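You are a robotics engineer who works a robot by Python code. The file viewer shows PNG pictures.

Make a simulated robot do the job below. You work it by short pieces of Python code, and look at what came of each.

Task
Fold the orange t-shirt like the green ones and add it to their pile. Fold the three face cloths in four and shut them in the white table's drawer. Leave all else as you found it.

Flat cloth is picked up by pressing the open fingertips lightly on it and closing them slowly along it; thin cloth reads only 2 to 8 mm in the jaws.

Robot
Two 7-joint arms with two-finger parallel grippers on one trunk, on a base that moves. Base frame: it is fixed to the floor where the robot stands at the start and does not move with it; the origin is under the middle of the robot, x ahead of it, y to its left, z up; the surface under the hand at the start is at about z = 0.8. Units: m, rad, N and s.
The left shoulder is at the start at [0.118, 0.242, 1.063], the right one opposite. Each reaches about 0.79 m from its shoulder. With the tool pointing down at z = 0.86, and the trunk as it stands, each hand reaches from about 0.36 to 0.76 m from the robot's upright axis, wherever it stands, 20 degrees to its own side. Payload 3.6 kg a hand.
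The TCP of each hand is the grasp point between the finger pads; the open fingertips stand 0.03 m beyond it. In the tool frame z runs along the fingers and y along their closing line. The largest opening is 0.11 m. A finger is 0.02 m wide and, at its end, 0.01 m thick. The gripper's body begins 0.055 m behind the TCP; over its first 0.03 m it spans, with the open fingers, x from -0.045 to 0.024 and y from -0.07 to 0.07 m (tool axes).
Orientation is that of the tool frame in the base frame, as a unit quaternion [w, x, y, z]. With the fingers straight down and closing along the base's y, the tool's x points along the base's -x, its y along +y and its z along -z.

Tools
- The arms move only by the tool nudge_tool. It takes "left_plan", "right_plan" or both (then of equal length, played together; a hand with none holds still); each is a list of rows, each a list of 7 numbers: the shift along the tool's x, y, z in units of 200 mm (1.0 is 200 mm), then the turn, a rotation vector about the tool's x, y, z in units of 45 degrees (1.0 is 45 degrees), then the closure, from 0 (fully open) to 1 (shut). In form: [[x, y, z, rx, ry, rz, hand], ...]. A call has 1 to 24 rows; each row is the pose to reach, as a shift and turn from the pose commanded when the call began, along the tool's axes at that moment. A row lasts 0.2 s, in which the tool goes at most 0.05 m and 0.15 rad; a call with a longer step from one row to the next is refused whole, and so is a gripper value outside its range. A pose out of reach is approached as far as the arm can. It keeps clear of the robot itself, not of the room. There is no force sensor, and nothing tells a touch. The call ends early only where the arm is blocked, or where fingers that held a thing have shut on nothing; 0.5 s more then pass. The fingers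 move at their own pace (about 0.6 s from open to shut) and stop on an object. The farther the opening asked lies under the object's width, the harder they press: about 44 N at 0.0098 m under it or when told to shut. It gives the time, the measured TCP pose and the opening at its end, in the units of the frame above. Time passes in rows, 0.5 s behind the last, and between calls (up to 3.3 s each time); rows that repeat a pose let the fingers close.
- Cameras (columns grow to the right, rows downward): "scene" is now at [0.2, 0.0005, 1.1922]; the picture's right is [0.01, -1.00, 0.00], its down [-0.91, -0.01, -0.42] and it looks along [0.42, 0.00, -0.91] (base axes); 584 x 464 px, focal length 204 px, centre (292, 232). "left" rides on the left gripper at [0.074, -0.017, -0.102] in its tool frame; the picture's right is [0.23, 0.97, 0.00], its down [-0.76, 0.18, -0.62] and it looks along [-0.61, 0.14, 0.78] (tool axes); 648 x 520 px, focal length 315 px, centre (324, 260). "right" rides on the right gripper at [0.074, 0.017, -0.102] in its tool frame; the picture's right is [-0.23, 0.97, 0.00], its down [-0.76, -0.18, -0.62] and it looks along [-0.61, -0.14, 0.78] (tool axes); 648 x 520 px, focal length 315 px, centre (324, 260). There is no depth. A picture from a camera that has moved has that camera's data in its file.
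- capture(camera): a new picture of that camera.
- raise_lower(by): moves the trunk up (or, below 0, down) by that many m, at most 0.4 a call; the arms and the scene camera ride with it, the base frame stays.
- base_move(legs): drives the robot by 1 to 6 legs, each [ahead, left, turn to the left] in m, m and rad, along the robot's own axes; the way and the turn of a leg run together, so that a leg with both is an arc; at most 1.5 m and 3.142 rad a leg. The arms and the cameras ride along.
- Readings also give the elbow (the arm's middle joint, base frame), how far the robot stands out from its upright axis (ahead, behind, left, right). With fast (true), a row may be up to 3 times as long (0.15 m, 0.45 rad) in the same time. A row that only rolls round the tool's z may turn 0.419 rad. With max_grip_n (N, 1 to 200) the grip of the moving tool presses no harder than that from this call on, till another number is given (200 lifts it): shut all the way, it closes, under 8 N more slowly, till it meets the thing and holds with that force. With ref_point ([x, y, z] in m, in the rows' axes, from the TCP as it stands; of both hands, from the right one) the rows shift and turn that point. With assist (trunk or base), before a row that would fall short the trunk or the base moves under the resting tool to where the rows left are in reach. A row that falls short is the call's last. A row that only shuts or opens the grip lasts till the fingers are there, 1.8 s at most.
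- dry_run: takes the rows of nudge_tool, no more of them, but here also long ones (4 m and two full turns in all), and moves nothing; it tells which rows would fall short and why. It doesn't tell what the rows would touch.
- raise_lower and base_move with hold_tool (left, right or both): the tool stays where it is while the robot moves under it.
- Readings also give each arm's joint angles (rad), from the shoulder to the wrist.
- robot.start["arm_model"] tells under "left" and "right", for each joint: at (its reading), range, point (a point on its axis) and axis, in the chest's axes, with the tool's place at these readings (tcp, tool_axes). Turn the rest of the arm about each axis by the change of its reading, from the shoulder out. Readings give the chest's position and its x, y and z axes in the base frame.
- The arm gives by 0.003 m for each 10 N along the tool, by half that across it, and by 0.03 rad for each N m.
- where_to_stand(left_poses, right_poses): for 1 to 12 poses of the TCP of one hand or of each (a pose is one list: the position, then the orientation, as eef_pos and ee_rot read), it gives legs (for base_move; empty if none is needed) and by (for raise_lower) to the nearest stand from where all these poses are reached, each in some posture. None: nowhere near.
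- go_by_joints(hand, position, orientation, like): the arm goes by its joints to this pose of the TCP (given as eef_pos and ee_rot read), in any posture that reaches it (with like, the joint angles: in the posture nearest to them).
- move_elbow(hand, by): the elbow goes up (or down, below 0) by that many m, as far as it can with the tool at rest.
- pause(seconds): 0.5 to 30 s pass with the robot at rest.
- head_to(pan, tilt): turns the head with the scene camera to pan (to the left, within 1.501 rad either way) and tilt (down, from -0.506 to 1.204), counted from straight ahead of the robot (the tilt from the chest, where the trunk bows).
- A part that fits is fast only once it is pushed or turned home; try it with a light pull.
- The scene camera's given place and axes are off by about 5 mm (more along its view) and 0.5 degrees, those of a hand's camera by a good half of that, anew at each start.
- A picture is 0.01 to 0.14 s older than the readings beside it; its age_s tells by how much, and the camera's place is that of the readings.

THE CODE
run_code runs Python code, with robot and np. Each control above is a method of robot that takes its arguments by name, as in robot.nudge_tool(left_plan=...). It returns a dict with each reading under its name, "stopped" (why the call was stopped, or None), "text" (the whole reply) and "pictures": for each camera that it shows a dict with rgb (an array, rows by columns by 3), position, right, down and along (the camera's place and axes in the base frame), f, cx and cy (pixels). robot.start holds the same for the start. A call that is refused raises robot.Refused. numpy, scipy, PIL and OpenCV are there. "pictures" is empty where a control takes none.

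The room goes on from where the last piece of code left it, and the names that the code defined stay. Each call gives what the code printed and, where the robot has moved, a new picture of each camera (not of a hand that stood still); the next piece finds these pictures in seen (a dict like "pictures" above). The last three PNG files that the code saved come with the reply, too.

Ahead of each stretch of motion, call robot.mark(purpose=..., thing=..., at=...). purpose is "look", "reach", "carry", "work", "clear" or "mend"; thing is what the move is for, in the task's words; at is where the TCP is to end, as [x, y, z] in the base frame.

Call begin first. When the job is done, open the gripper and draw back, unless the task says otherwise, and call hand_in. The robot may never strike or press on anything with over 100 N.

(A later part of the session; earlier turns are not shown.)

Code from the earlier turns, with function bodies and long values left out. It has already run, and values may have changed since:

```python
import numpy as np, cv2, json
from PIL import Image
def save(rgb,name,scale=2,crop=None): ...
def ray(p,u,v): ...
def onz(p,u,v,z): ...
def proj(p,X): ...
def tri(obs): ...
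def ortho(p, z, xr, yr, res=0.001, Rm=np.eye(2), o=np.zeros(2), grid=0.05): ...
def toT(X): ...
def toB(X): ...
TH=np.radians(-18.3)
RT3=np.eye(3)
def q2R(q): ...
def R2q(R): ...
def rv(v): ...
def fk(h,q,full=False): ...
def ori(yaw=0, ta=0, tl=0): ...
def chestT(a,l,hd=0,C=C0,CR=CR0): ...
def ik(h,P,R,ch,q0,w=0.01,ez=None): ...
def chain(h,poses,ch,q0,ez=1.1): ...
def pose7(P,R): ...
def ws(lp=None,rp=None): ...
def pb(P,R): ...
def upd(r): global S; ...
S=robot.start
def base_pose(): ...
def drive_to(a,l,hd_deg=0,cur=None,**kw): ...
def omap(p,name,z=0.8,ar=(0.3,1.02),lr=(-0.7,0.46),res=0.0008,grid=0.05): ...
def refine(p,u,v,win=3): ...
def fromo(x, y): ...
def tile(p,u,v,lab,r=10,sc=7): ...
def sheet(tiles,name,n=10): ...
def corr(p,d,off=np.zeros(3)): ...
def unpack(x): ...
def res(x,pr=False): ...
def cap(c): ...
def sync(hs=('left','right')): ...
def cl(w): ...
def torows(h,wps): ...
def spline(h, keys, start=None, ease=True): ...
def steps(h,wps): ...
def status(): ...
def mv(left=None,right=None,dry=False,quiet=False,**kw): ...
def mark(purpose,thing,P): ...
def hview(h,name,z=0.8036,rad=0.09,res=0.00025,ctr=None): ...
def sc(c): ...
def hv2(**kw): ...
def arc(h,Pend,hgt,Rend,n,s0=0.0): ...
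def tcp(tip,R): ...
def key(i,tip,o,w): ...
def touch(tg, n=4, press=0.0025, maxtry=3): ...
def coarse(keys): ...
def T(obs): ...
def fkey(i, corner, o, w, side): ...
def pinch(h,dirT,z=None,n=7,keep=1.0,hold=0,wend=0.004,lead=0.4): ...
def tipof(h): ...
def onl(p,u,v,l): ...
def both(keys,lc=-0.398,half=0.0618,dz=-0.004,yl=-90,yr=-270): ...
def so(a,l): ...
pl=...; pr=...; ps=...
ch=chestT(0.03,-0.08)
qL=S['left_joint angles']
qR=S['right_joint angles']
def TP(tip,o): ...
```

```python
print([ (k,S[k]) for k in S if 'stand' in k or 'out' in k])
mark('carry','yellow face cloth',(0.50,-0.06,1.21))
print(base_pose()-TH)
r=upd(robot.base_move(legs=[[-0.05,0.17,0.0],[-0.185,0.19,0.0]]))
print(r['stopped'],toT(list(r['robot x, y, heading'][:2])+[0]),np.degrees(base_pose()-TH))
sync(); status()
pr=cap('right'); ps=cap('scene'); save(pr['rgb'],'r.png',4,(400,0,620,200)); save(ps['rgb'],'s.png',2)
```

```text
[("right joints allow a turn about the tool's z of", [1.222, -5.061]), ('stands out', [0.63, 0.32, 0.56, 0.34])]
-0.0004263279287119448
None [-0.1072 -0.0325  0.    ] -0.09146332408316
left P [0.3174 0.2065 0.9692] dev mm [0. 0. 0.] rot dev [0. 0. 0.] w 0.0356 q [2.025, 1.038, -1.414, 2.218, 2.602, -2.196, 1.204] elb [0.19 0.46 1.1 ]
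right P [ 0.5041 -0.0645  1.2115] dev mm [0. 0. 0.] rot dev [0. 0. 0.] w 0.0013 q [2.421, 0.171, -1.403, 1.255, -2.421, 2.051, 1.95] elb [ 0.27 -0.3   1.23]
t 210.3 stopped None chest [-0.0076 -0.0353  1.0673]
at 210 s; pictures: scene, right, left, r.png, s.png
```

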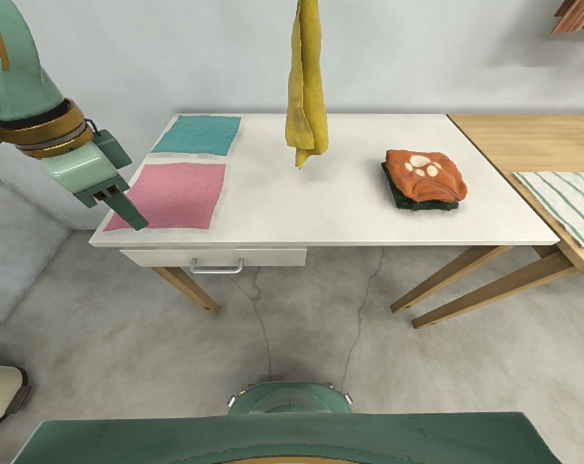

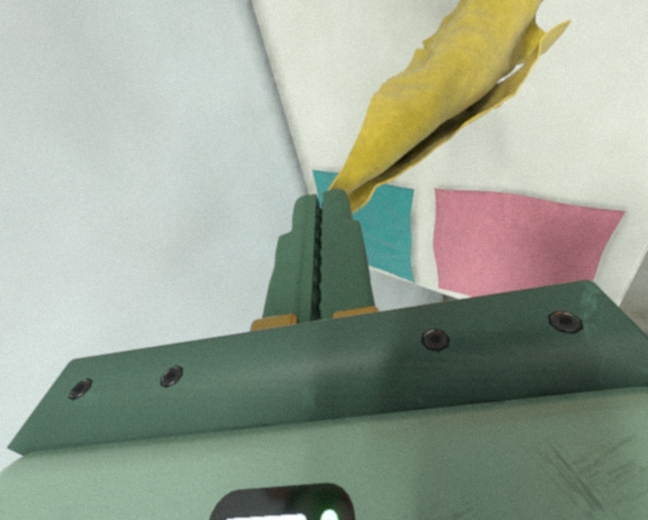

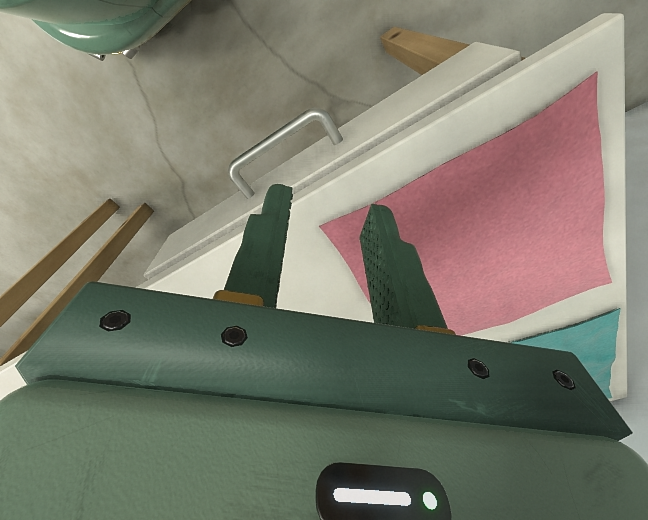

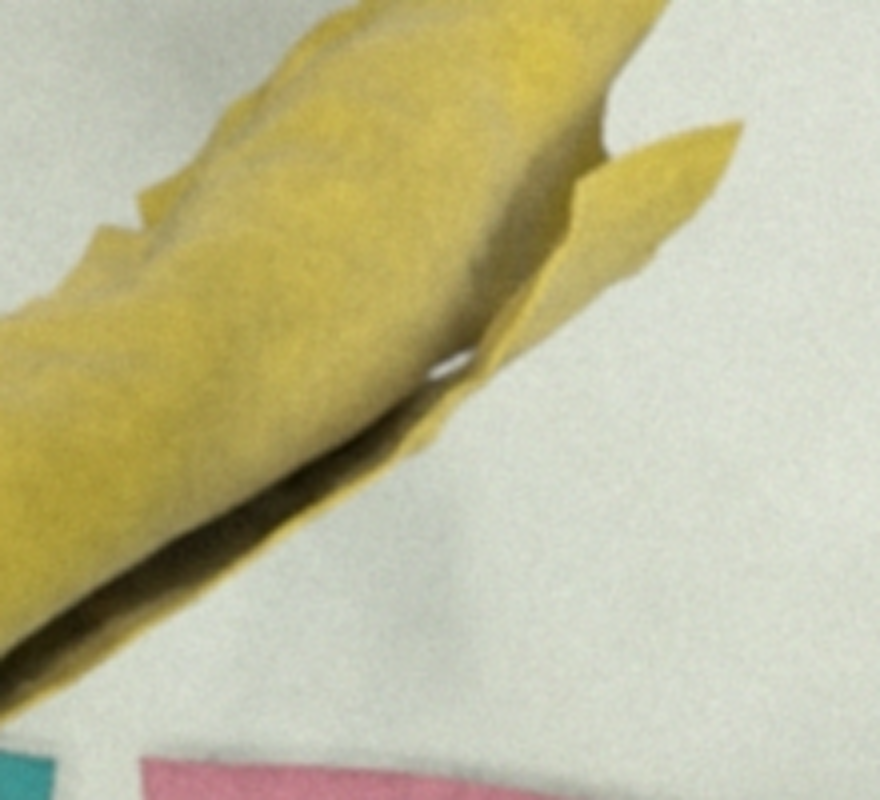

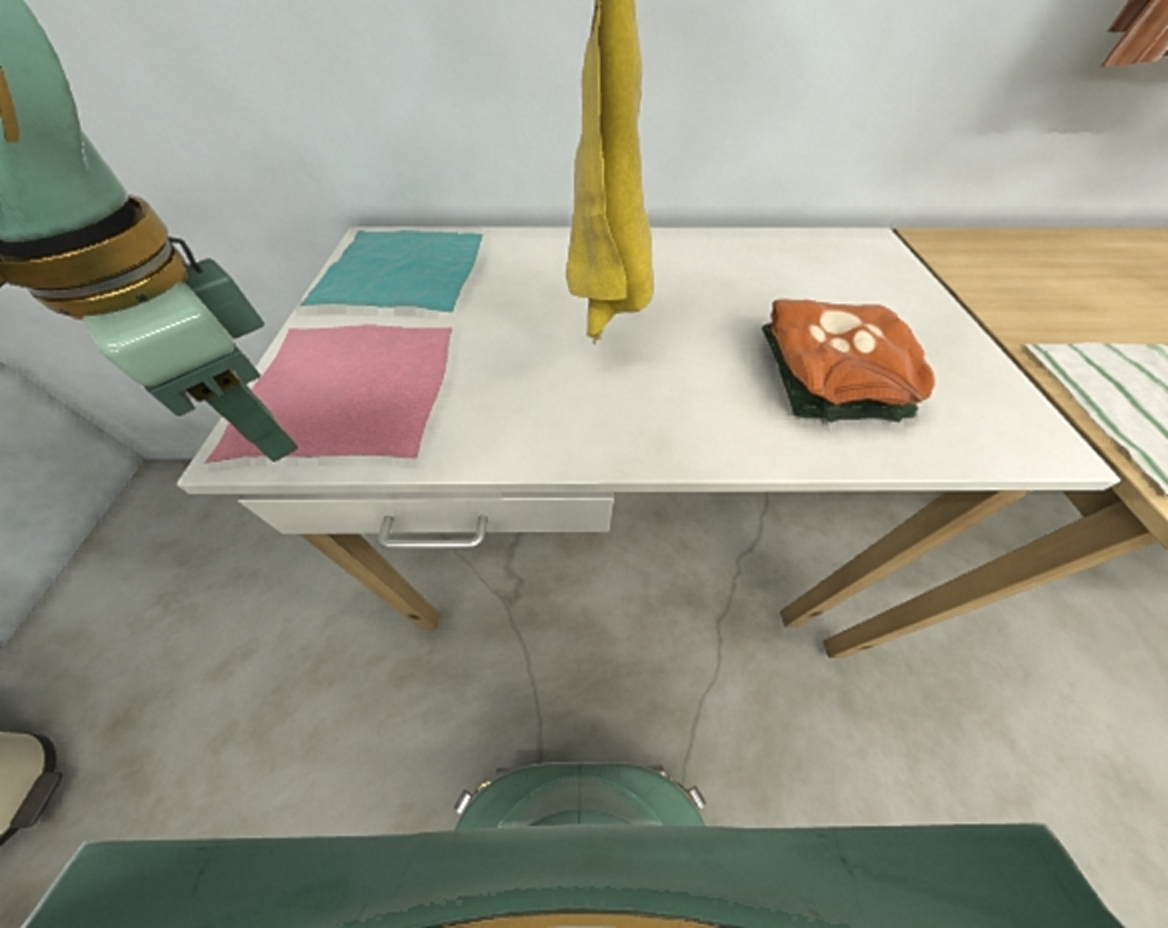

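```python
pr=cap('right'); ps=cap('scene'); pl=cap('left')
save(ps['rgb'],'s.png',6,(255,0,355,185)); save(pr['rgb'],'r.png',4,(400,0,620,200))
pl_h,ps_h=pl,ps
print('handle foot L',T([(ps,194.5,259.5),(pl,337,141)]))
print('handle foot R',T([(ps,241.5,259.5),(pl,249,194)]))
print('handle bend L',T([(ps,192,270),(pl,320,114)]))
print('handle bend R',T([(ps,239.5,270.5),(pl,234,167)]))
print('front top L',T([(ps,120,250),(pl,519,52)]))
print('front bot L',T([(ps,139,266),(pl,474,42)]))
print('front top R',T([(ps,306,249.5),(pl,145,276)]))
print('front bot R',T([(ps,305,265.5),(pl,170,235)]))
print('table corner',T([(ps,89,241),(pl,623,14)]))
print('pink',T([(ps,209,229),(pl,320,226)]),T([(ps,103,230.5),(pl,598,71)]))
```

```text
handle foot L (array([0.352 , 0.2029, 0.733 ]), [array([ 0.2, -0.5]), array([-0.3, -1.5])])
handle foot R (array([0.3511, 0.0842, 0.7317]), [array([ 0.1, -0.3]), array([-0.2, -0.8])])
handle bend L (array([0.3214, 0.2015, 0.7333]), [array([ 0., -0.]), array([-0., -0.])])
handle bend R (array([0.3208, 0.0874, 0.7254]), [array([-0.3,  0.7]), array([0.5, 1.6])])
front top L (array([0.3565, 0.3651, 0.7741]), [array([ 0.3, -0.4]), array([ 0.2, -1.4])])
front bot L (array([0.3492, 0.3582, 0.7046]), [array([ 0.5, -0.6]), array([ 0.2, -2.4])])
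front top R (array([ 0.356 , -0.0782,  0.7728]), [array([ 0.1, -0.6]), array([-0.4, -1.2])])
front bot R (array([ 0.3559, -0.0806,  0.6827]), [array([ 0., -0.]), array([-0. , -0.1])])
table corner (array([0.3599, 0.4142, 0.8073]), [array([-0.,  0.]), array([-0.1,  0.2])])
pink (array([0.396 , 0.1543, 0.8015]), [array([ 0., -0.]), array([-0. , -0.1])]) (array([0.3886, 0.3981, 0.8073]), [array([-0.1,  0.2]), array([-0.1,  0.6])])
at 214 s; pictures: s.png, r.png
```

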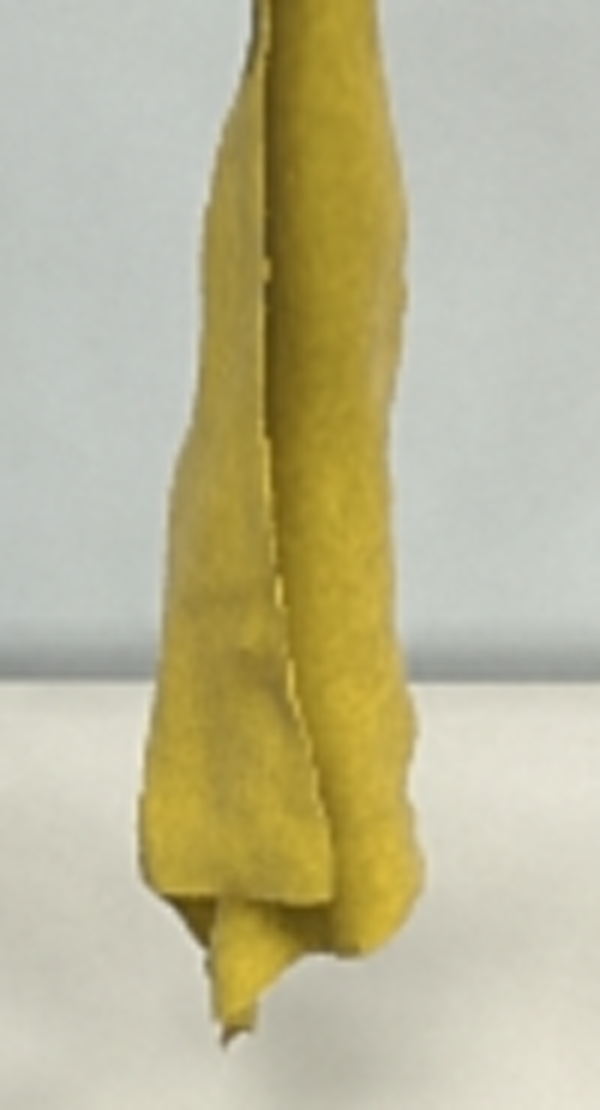

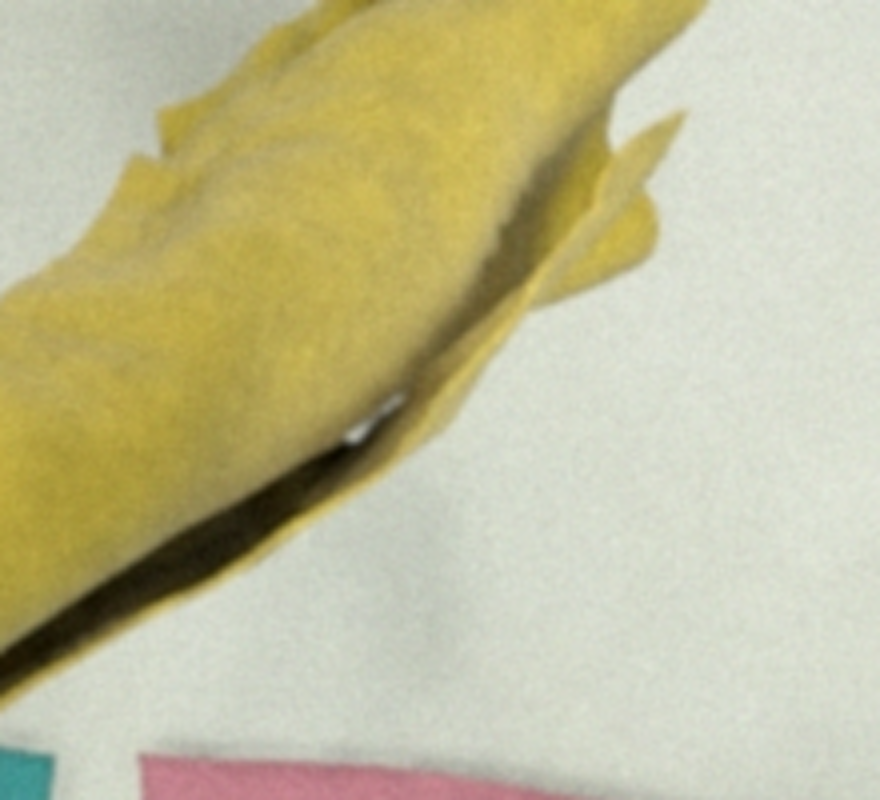

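```python
B,e=T([(ps,310.3,150.3),(pr,571.5,27.5)]);print(B,e,np.linalg.norm(B-tipof('right')))
for u,v in[(310.3,150.3),(300,149.5),(290,149),(281,148)]:
    for a in(0.46,0.475,0.49,0.505,0.52):
        o,d=ray(ps,u,v);o=toT(o);d=toT(d);X=o+d*(a-o[0])/d[0]; print((u,v),X,np.round((proj(pr,toB(X))-[400,0])*4),round(np.linalg.norm(X-tipof('right')),3))
p2=cap('right');p3=cap('scene');print(np.abs(p2['rgb'].astype(int)-pr['rgb']).mean(),S['time'])
save(p2['rgb'],'r.png',4,(400,0,620,200));save(p3['rgb'],'s.png',6,(255,0,355,185))
```

```text
[ 0.4779 -0.0821  0.9562] [array([0.3, 0.1]), array([-0.4,  1. ])] 0.23737182000763427
(310.3, 150.3) [ 0.46   -0.0795  0.968 ] [797. 128.] 0.23
(310.3, 150.3) [ 0.475  -0.0812  0.9582] [701. 119.] 0.236
(310.3, 150.3) [ 0.49   -0.0829  0.9485] [615. 112.] 0.243
(310.3, 150.3) [ 0.505  -0.0846  0.9388] [538. 105.] 0.251
(310.3, 150.3) [ 0.52   -0.0863  0.9291] [469.  98.] 0.26
(300, 149.5) [ 0.46   -0.0597  0.9697] [761. 268.] 0.228
(300, 149.5) [ 0.475  -0.0605  0.9601] [670. 257.] 0.234
(300, 149.5) [ 0.49   -0.0614  0.9504] [589. 247.] 0.24
(300, 149.5) [ 0.505  -0.0622  0.9408] [517. 238.] 0.248
(300, 149.5) [ 0.52   -0.0631  0.9311] [451. 230.] 0.257
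(290, 149) [ 0.46   -0.0405  0.9708] [730. 388.] 0.228
(290, 149) [ 0.475  -0.0406  0.9612] [644. 375.] 0.234
(290, 149) [ 0.49   -0.0406  0.9516] [567. 364.] 0.24
(290, 149) [ 0.505  -0.0407  0.942 ] [498. 354.] 0.248
(290, 149) [ 0.52   -0.0407  0.9324] [436. 345.] 0.257
(281, 148) [ 0.46   -0.0234  0.9729] [704. 488.] 0.228
(281, 148) [ 0.475  -0.0228  0.9634] [622. 474.] 0.234
(281, 148) [ 0.49   -0.0221  0.9539] [548. 462.] 0.241
(281, 148) [ 0.505  -0.0214  0.9444] [482. 451.] 0.248
(281, 148) [ 0.52   -0.0207  0.9349] [422. 441.] 0.257
3.108463912630579 210.3
at 216 s; pictures: r.png, s.png
```

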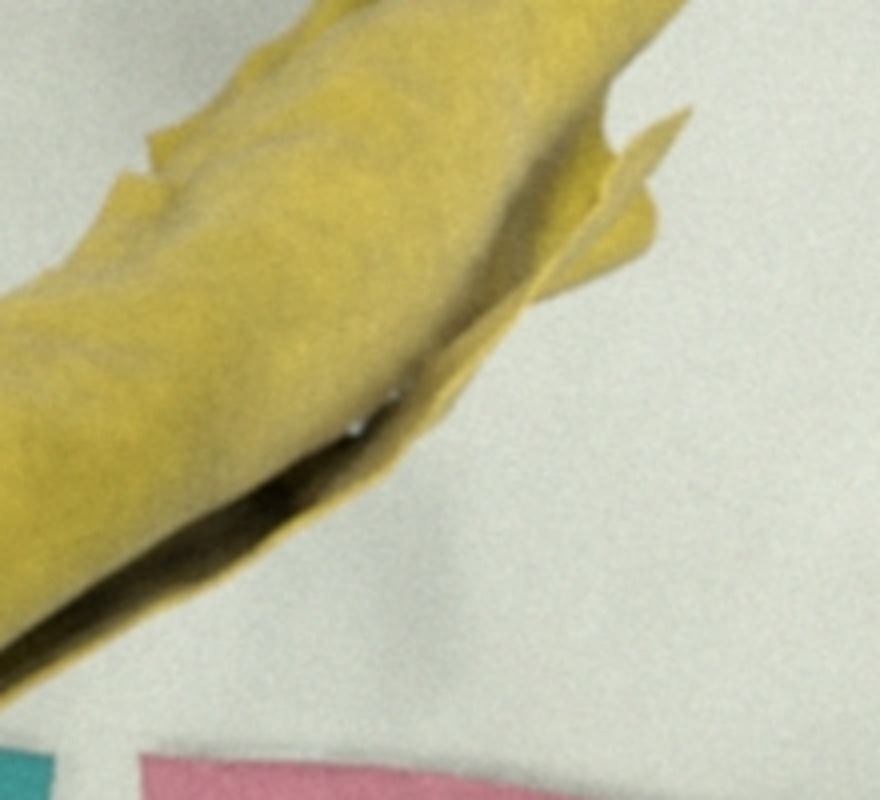

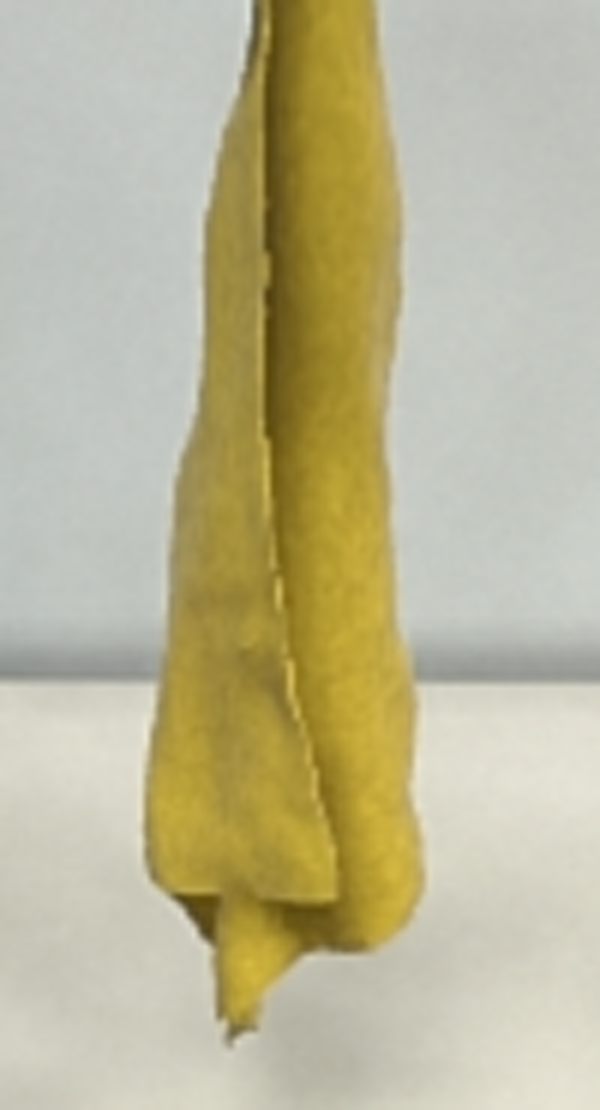

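```python
def oz(az,*o): return rv([0,0,np.radians(az)])@ori(*o)
def rows_between(h,keys): return spline(h,keys)
for o in [(-320,30,-15),(-322,25,-5),(-325,20,0)]:
    R=spline('right',[key(14,(0.525,-0.07,1.18),o,0.0)])
    print(o,np.round(ori(*o),2)[:,0]); r=mv(right=R,dry=True)
for az,ta in[(0,70),(-10,72),(0,60)]:
    L=spline('left',[key(6,(0.39,0.08,0.945),(-28,28,0),0.04),key(14,(0.44,-0.04,0.975),oz(az,0,ta,0),0.04),key(18,(0.495,-0.05,0.955),oz(az,0,ta,0),0.04)])
    print(az,ta); r=mv(left=L,dry=True)
```

```text
(-320, 30, -15) [-0.71 -0.67 -0.22]
right 14 max step [0.001 0.06 ]
every row is in reach
(-322, 25, -5) [-0.73 -0.63 -0.28]
right 14 max step [0.001 0.065]
every row is in reach
(-325, 20, 0) [-0.77 -0.57 -0.28]
right 14 max step [0.001 0.072]
every row is in reach
0 70
left 18 max step [0.028 0.109]
every row is in reach
-10 72
left 18 max step [0.028 0.107]
every row is in reach
0 60
left 18 max step [0.028 0.095]
every row is in reach
at 216 s; pictures: scene
```

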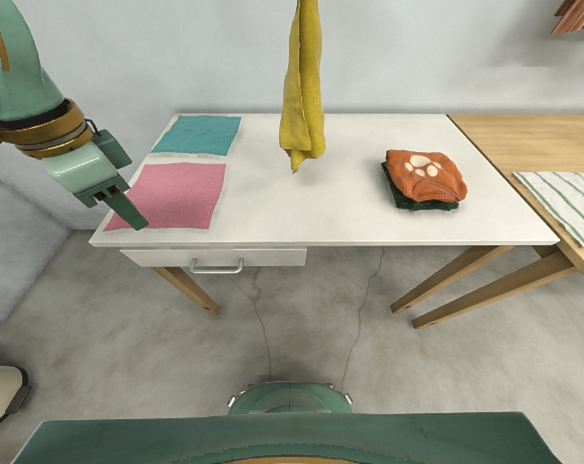

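```python
ims=[]
for i in range(8):
    r=robot.capture(camera='scene'); p=r['pictures']['scene']; print(r.get('time'),end=' ')
    ims.append(cv2.resize(p['rgb'][0:185,270:340],None,fx=3,fy=3,interpolation=cv2.INTER_CUBIC))
Image.fromarray(np.hstack(ims)).save('s.png')
```

```text
None None None None None None None None
at 216 s; pictures: s.png
```

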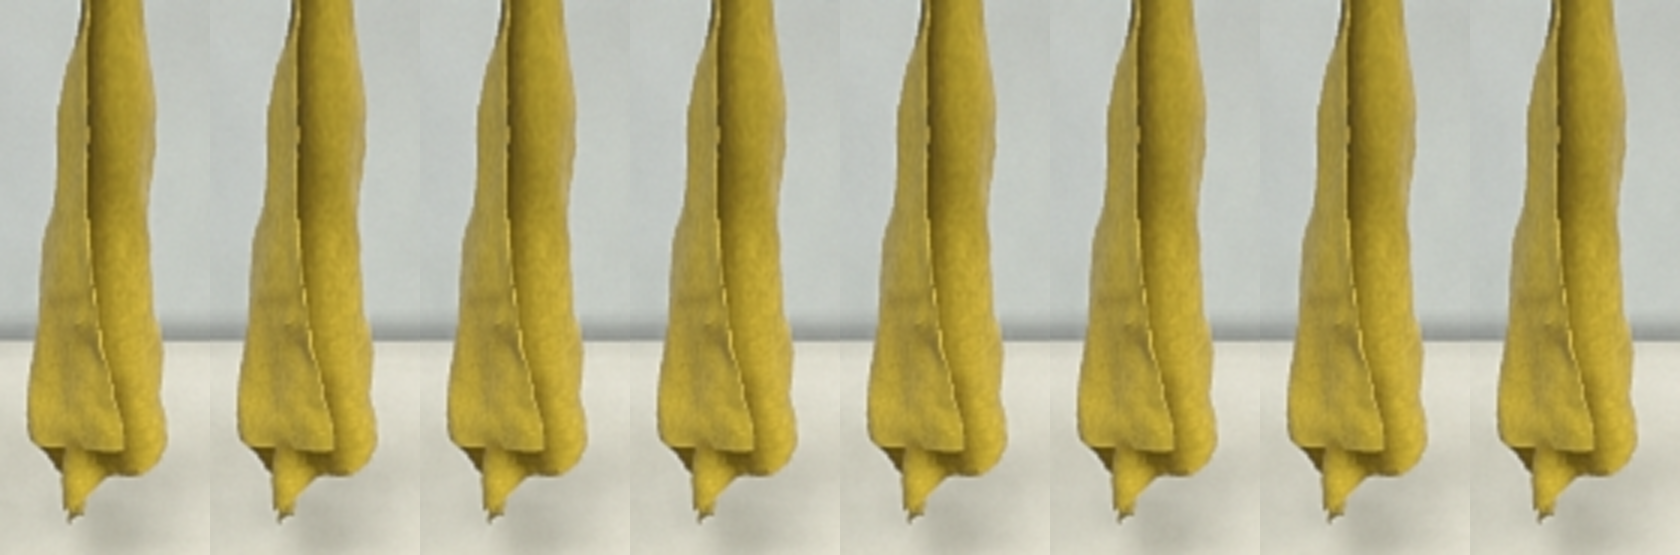

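```python
mark('reach','yellow face cloth',(0.41,-0.04,0.98))
R=spline('right',[key(14,(0.53,-0.07,1.18),(-320,28,-12),0.0)])
L=spline('left',[key(6,(0.38,0.08,0.945),(-28,28,0),0.04),key(14,(0.435,-0.045,0.975),(0,68,0),0.04)])
r=mv(left=L,right=R,dry=True)
if 'every row is in reach' in r['text']:
    mv(left=L,right=R)
```

```text
left 14 max step [0.027 0.106]
right 14 max step [0.001 0.06 ]
every row is in reach
left P [ 0.4061 -0.0447  0.9876] dev mm [-1.1  0.3  1.4] rot dev [ 0.  -0.4 -0.2] w 0.0386 q [2.098, 0.141, -1.775, 2.168, 1.457, -2.318, 2.845] elb [0.32 0.22 1.13]
right P [ 0.514  -0.0634  1.2073] dev mm [-2.   0.6  1.4] rot dev [-0.2 -0.2  0.2] w 0.0013 q [2.482, -0.066, -1.553, 0.808, -2.454, 2.3, 2.403] elb [ 0.26 -0.23  1.25]
t 219.4 stopped None chest [-0.0087 -0.0346  1.0671]
at 219 s; pictures: scene, right, left
```

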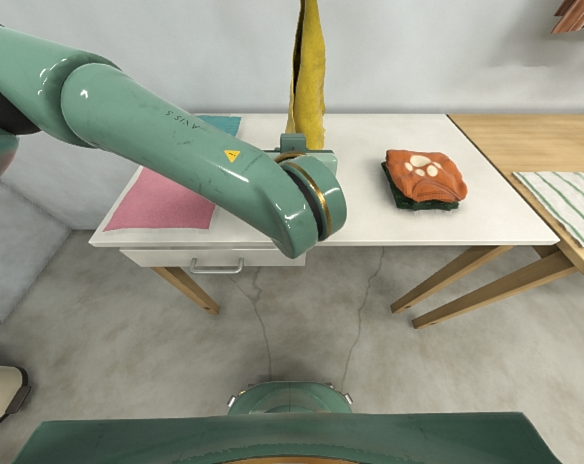

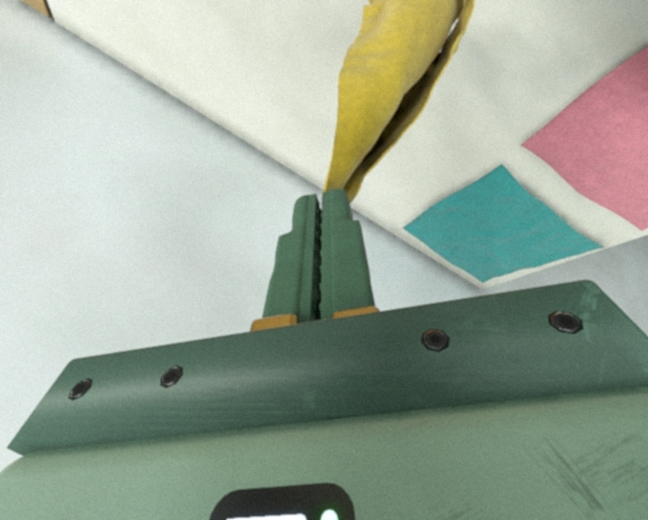

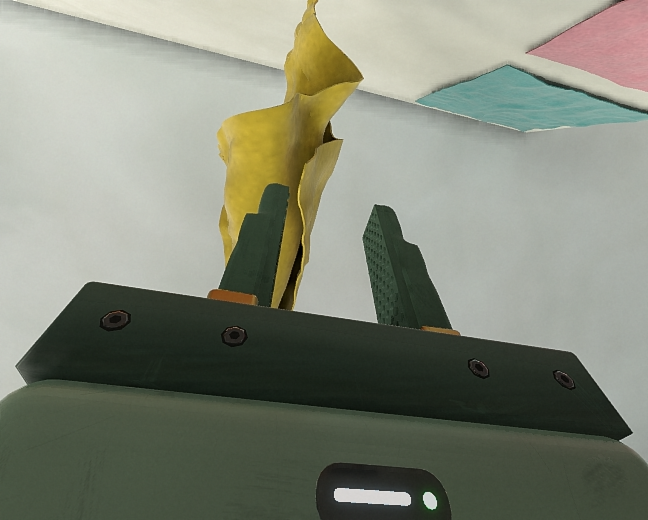

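```python
pr=cap('right'); ps=cap('scene'); pl=cap('left')
save(ps['rgb'],'s.png',5,(215,0,375,215)); save(pr['rgb'],'r.png',2); save(pl['rgb'],'l.png',2)
```

```text
at 220 s; pictures: s.png, r.png, l.png
```

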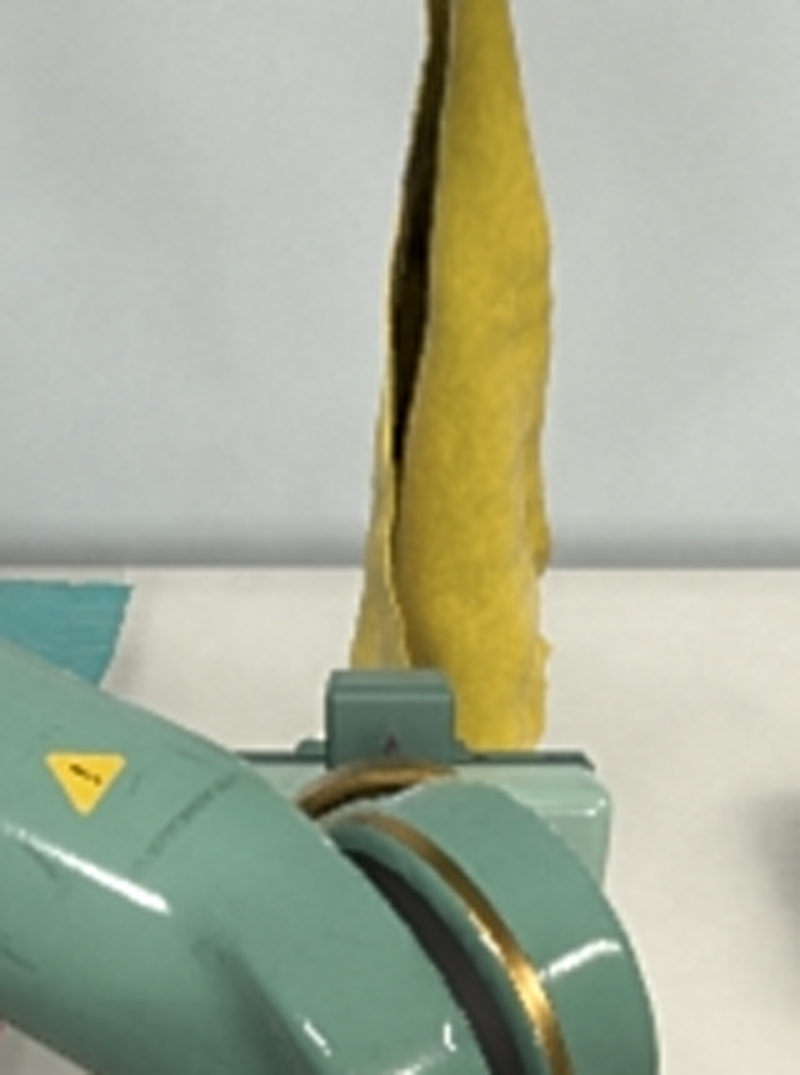

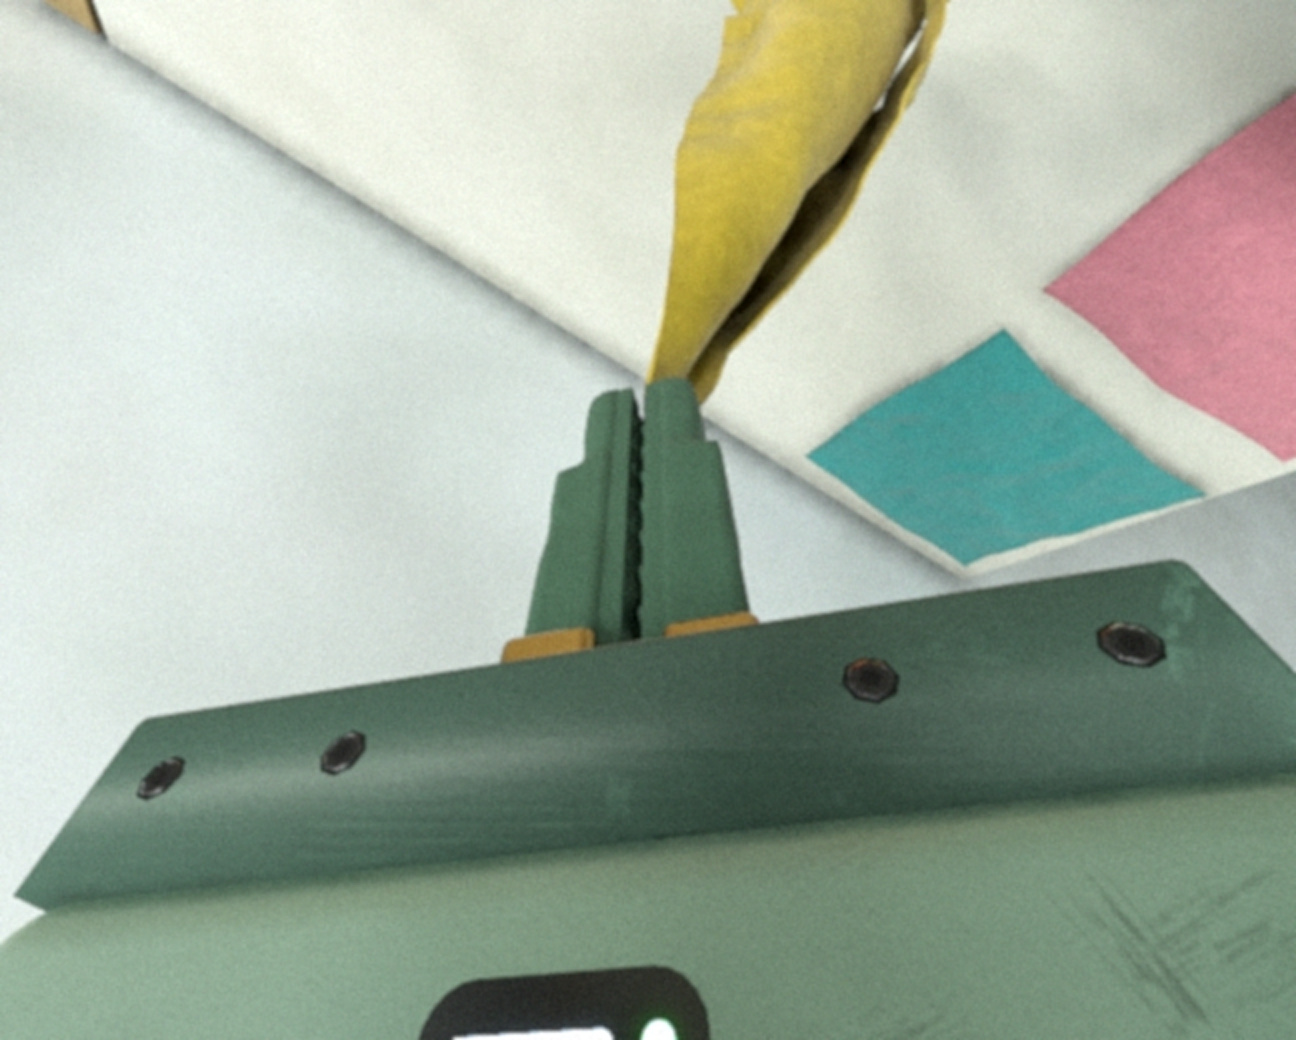

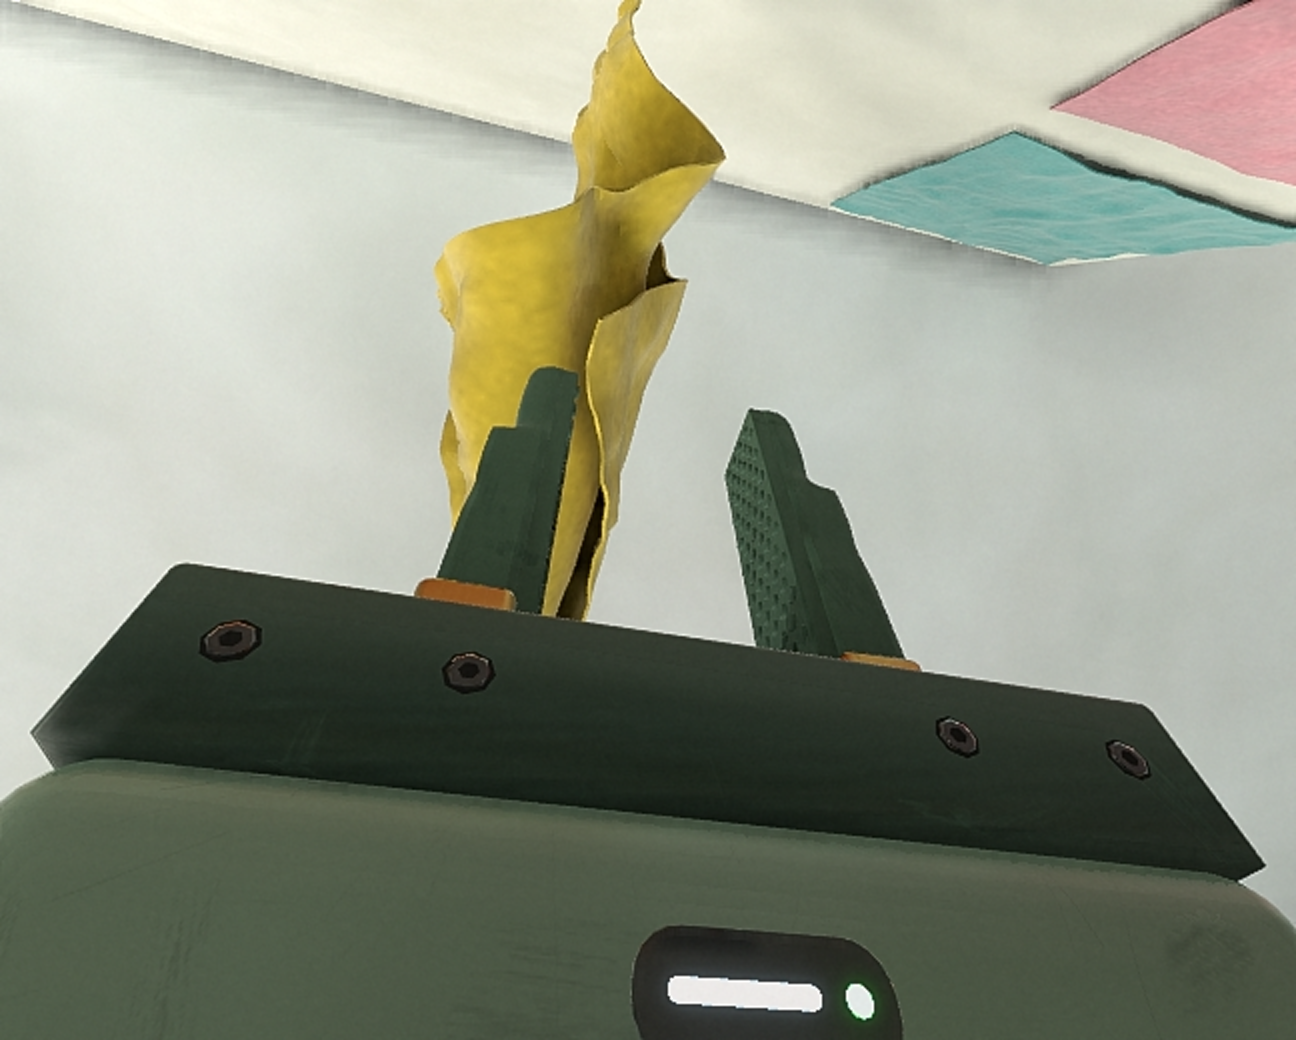

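```python
A=toT(S['right_eef_pos'])+RT3.T@q2R(S['right_ee_rot'])[:,2]*0.03
print(A)
for u,v in[(300,160.5),(322,146),(343,140.5),(293,182),(302,235)]:
    o,d=ray(pl,u,v);o=toT(o);d=toT(d)
    for a in(0.47,0.485,0.50,0.515,0.53,0.545):
        X=o+d*(a-o[0])/d[0]; print((u,v),X,round(np.linalg.norm(X-A),3),'scene',np.round((proj(ps,toB(X))-[215,0])*5),'right',np.round(proj(pr,toB(X))*2))
```

```text
[ 0.5281 -0.0694  1.1815]
(300, 160.5) [ 0.47   -0.0613  0.9548] 0.234 scene [427. 766.] right [1017. -165.]
(300, 160.5) [ 0.485  -0.0611  0.9547] 0.231 scene [425. 745.] right [ 979. -107.]
(300, 160.5) [ 0.5    -0.0609  0.9546] 0.229 scene [423. 724.] right [946. -57.]
(300, 160.5) [ 0.515  -0.0607  0.9545] 0.228 scene [421. 704.] right [916. -11.]
(300, 160.5) [ 0.53   -0.0605  0.9544] 0.227 scene [420. 685.] right [889.  29.]
(300, 160.5) [ 0.545  -0.0602  0.9543] 0.228 scene [418. 667.] right [865.  66.]
(322, 146) [ 0.47   -0.0509  0.9449] 0.244 scene [400. 788.] right [1045. -152.]
(322, 146) [ 0.485  -0.0499  0.944 ] 0.242 scene [397. 768.] right [1009.  -96.]
(322, 146) [ 0.5    -0.0488  0.9431] 0.241 scene [394. 749.] right [977. -47.]
(322, 146) [ 0.515  -0.0477  0.9421] 0.241 scene [391. 731.] right [948.  -3.]
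(322, 146) [ 0.53   -0.0466  0.9412] 0.241 scene [388. 714.] right [923.  36.]
(322, 146) [ 0.545  -0.0456  0.9403] 0.243 scene [385. 697.] right [900.  72.]
(343, 140.5) [ 0.47   -0.0402  0.9397] 0.25 scene [374. 799.] right [1071. -135.]
(343, 140.5) [ 0.485  -0.0382  0.9384] 0.249 scene [369. 780.] right [1036.  -80.]
(343, 140.5) [ 0.5    -0.0363  0.937 ] 0.248 scene [365. 762.] right [1005.  -32.]
(343, 140.5) [ 0.515  -0.0344  0.9357] 0.249 scene [360. 745.] right [977.  12.]
(343, 140.5) [ 0.53   -0.0324  0.9343] 0.25 scene [356. 728.] right [952.  50.]
(343, 140.5) [ 0.545  -0.0305  0.933 ] 0.252 scene [352. 712.] right [930.  85.]
(293, 182) [ 0.47   -0.0631  0.967 ] 0.222 scene [432. 739.] right [1008. -158.]
(293, 182) [ 0.485  -0.063   0.9678] 0.218 scene [431. 715.] right [969. -98.]
(293, 182) [ 0.5    -0.0629  0.9687] 0.215 scene [429. 692.] right [934. -46.]
(293, 182) [ 0.515  -0.0628  0.9696] 0.212 scene [428. 670.] right [903.   1.]
(293, 182) [ 0.53   -0.0628  0.9705] 0.211 scene [427. 649.] right [876.  43.]
(293, 182) [ 0.545  -0.0627  0.9714] 0.211 scene [425. 628.] right [851.  81.]
(302, 235) [ 0.47   -0.0525  0.9959] 0.195 scene [407. 667.] right [1024. -104.]
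(302, 235) [ 0.485  -0.0515  0.9992] 0.188 scene [404. 636.] right [982. -40.]
(302, 235) [ 0.5    -0.0506  1.0025] 0.182 scene [400. 607.] right [945.  17.]
(302, 235) [ 0.515  -0.0497  1.0057] 0.177 scene [397. 579.] right [912.  68.]
(302, 235) [ 0.53   -0.0487  1.009 ] 0.174 scene [394. 552.] right [883. 113.]
(302, 235) [ 0.545  -0.0478  1.0123] 0.171 scene [392. 525.] right [856. 155.]
at 220 s; pictures: none, as the robot has not moved
```

```python
mark('reach','yellow face cloth',(0.48,-0.055,0.97))
pl_old=pl
L=spline('left',[key(3,(0.478,-0.058,0.967),(0,70,0),0.028),key(6,(0.509,-0.055,0.959),(0,70,0),0.026)])
r=mv(left=L,dry=True)
if 'every row is in reach' in r['text']:
    mv(left=L)
    pl=cap('left');ps=cap('scene');save(pl['rgb'],'l.png',3,(130,20,530,340));save(ps['rgb'],'s.png',5,(215,0,375,215))
```

```text
left 6 max step [0.018 0.012]
every row is in reach
left P [ 0.48   -0.0537  0.9703] dev mm [-0.8  1.3  1. ] rot dev [-0.1 -0.1 -0. ] w 0.0257 q [1.984, 0.161, -1.785, 1.927, 1.114, -2.03, 2.522] elb [0.32 0.23 1.1 ]
right P [ 0.515  -0.0633  1.2066] dev mm [-1.   0.7  0.7] rot dev [-0.2 -0.2  0.2] w 0.0013 q [2.48, -0.066, -1.553, 0.806, -2.456, 2.297, 2.403] elb [ 0.26 -0.23  1.25]
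t 221.9 stopped None chest [-0.0087 -0.0346  1.0672]
at 222 s; pictures: scene, left, l.png, s.png
```

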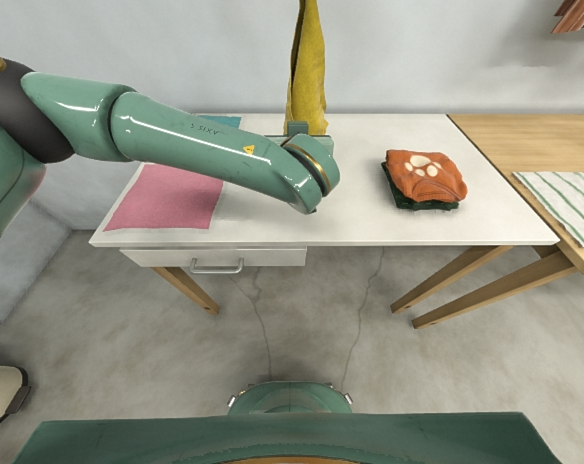

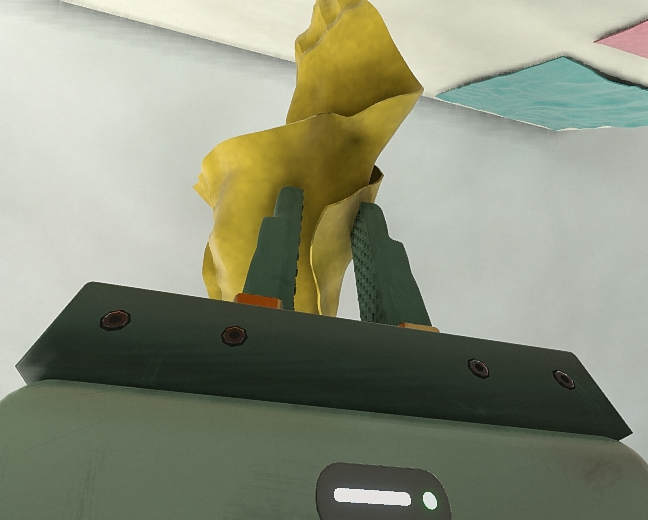

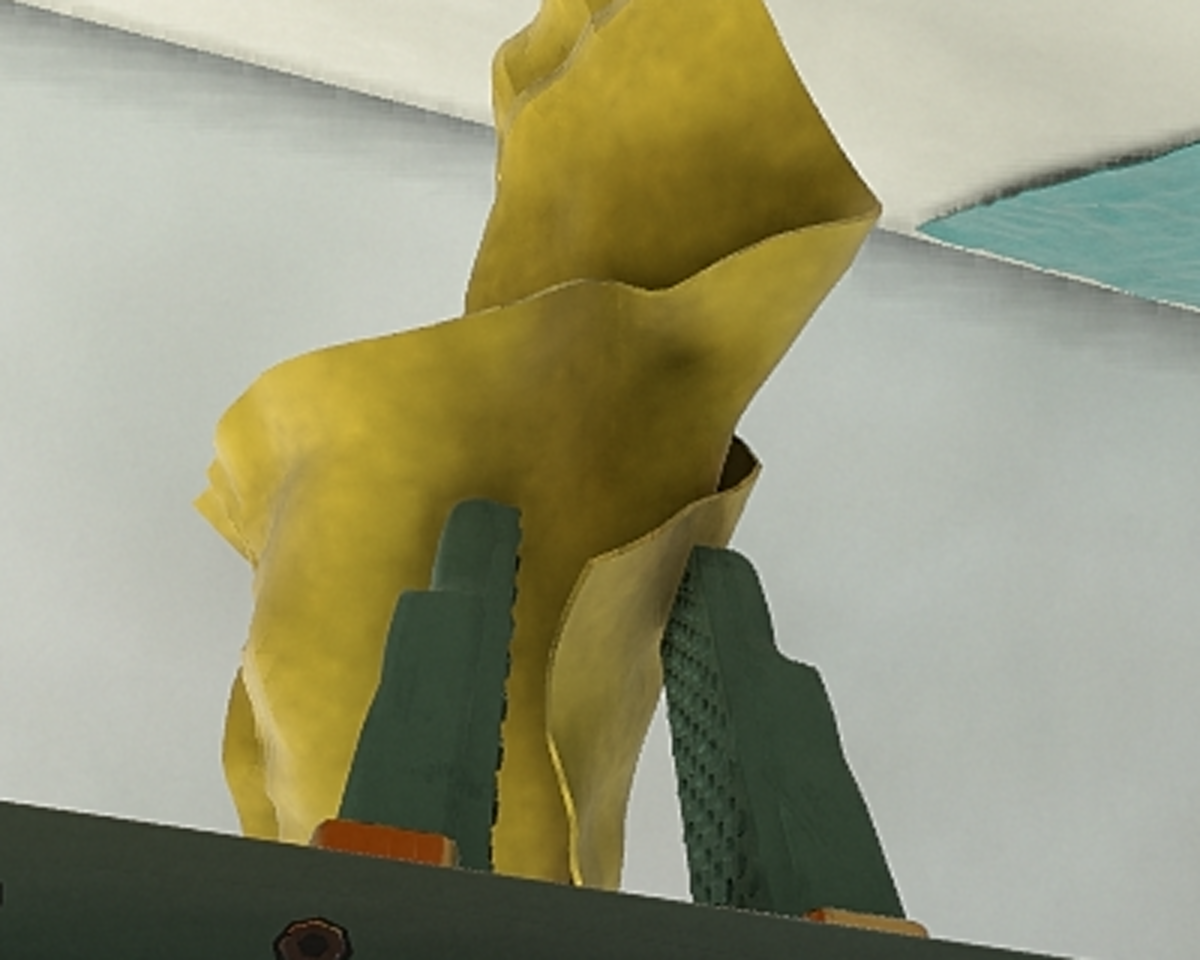

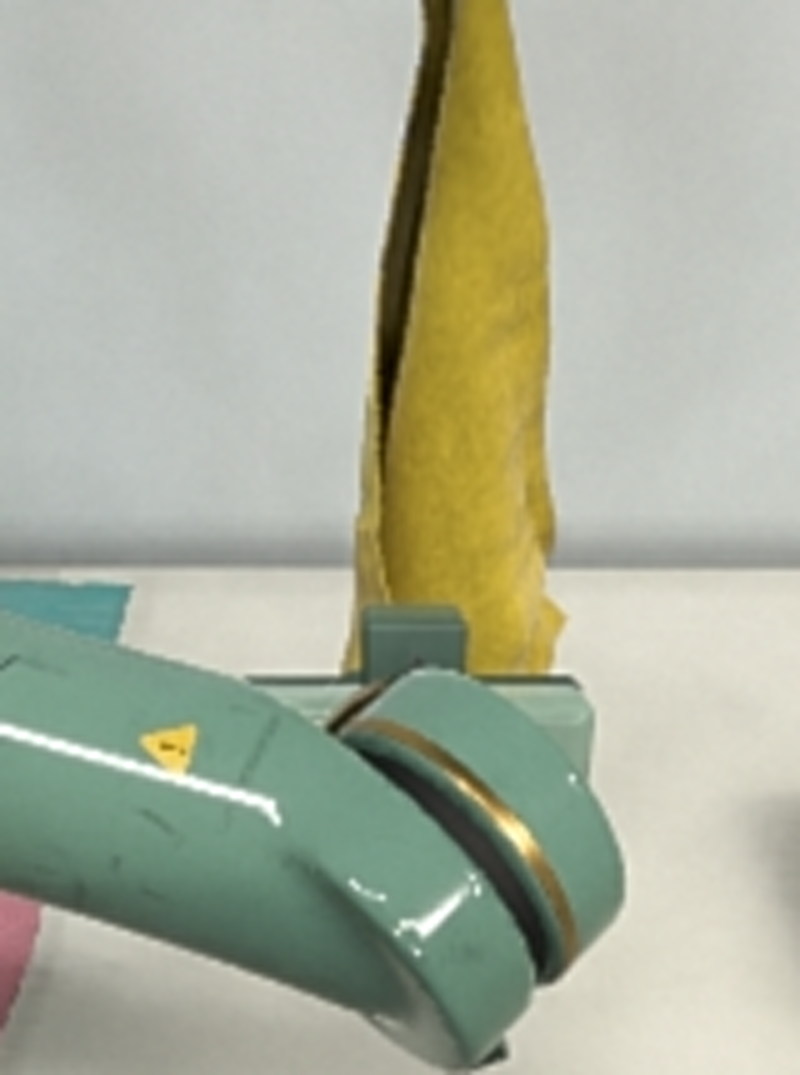

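```python
print(T([(pl_old,300,160.5),(pl,327.3,206.5)]))
print(T([(pl_old,343,140.5),(pl,383.5,175)]))
print(T([(pl_old,362,78.5),(pl,423.5,90)]))
P=toT(S['left_eef_pos']);Rm=RT3.T@q2R(S['left_ee_rot'])
o,d=ray(pl,327.3,206.5);o=toT(o);d=toT(d)
for a in(0.48,0.49,0.5,0.51):
    X=o+d*(a-o[0])/d[0]; print(X,Rm.T@(X-P),np.linalg.norm(X-A))
```

```text
(array([ 0.4813, -0.0597,  0.9537]), [array([ 2.8, -1.4]), array([-4.4,  2.1])])
(array([ 0.4928, -0.0371,  0.9374]), [array([ 0.4, -0.4]), array([-0.6,  0.5])])
(array([ 0.4719, -0.037 ,  0.9083]), [array([-0.5,  1.4]), array([ 1.1, -2.3])])
[ 0.48   -0.0584  0.9524] [ 0.0169 -0.0046  0.0061] 0.2344083720494296
[ 0.49   -0.0571  0.9538] [ 0.0121 -0.0034  0.015 ] 0.23119017226842464
[ 0.5    -0.0558  0.9553] [ 0.0073 -0.0021  0.0239] 0.22838132225851973
[ 0.51   -0.0545  0.9567] [ 0.0026 -0.0008  0.0328] 0.22599708559183188
at 222 s; pictures: none, as the robot has not moved
```

```python
L=spline('left',[key(2,(0.507,-0.054,0.955),(0,70,0),0.014),key(4,(0.506,-0.054,0.955),(0,70,0),0.0)])
mv(left=L+[L[-1]])
pl=cap('left');save(pl['rgb'],'l.png',3,(130,20,530,340))
```

```text
left P [ 0.4767 -0.0536  0.9663] dev mm [-1.1  0.4  1. ] rot dev [-0.   0.  -0.1] w 0.002 q [1.976, 0.161, -1.789, 1.936, 1.117, -2.044, 2.536] elb [0.32 0.23 1.1 ]
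right P [ 0.515  -0.0633  1.2066] dev mm [-1.   0.7  0.7] rot dev [-0.2 -0.2  0.2] w 0.0013 q [2.48, -0.066, -1.553, 0.806, -2.456, 2.297, 2.403] elb [ 0.26 -0.23  1.25]
t 224.5 stopped None chest [-0.0087 -0.0346  1.0672]
at 225 s; pictures: scene, left, l.png
```

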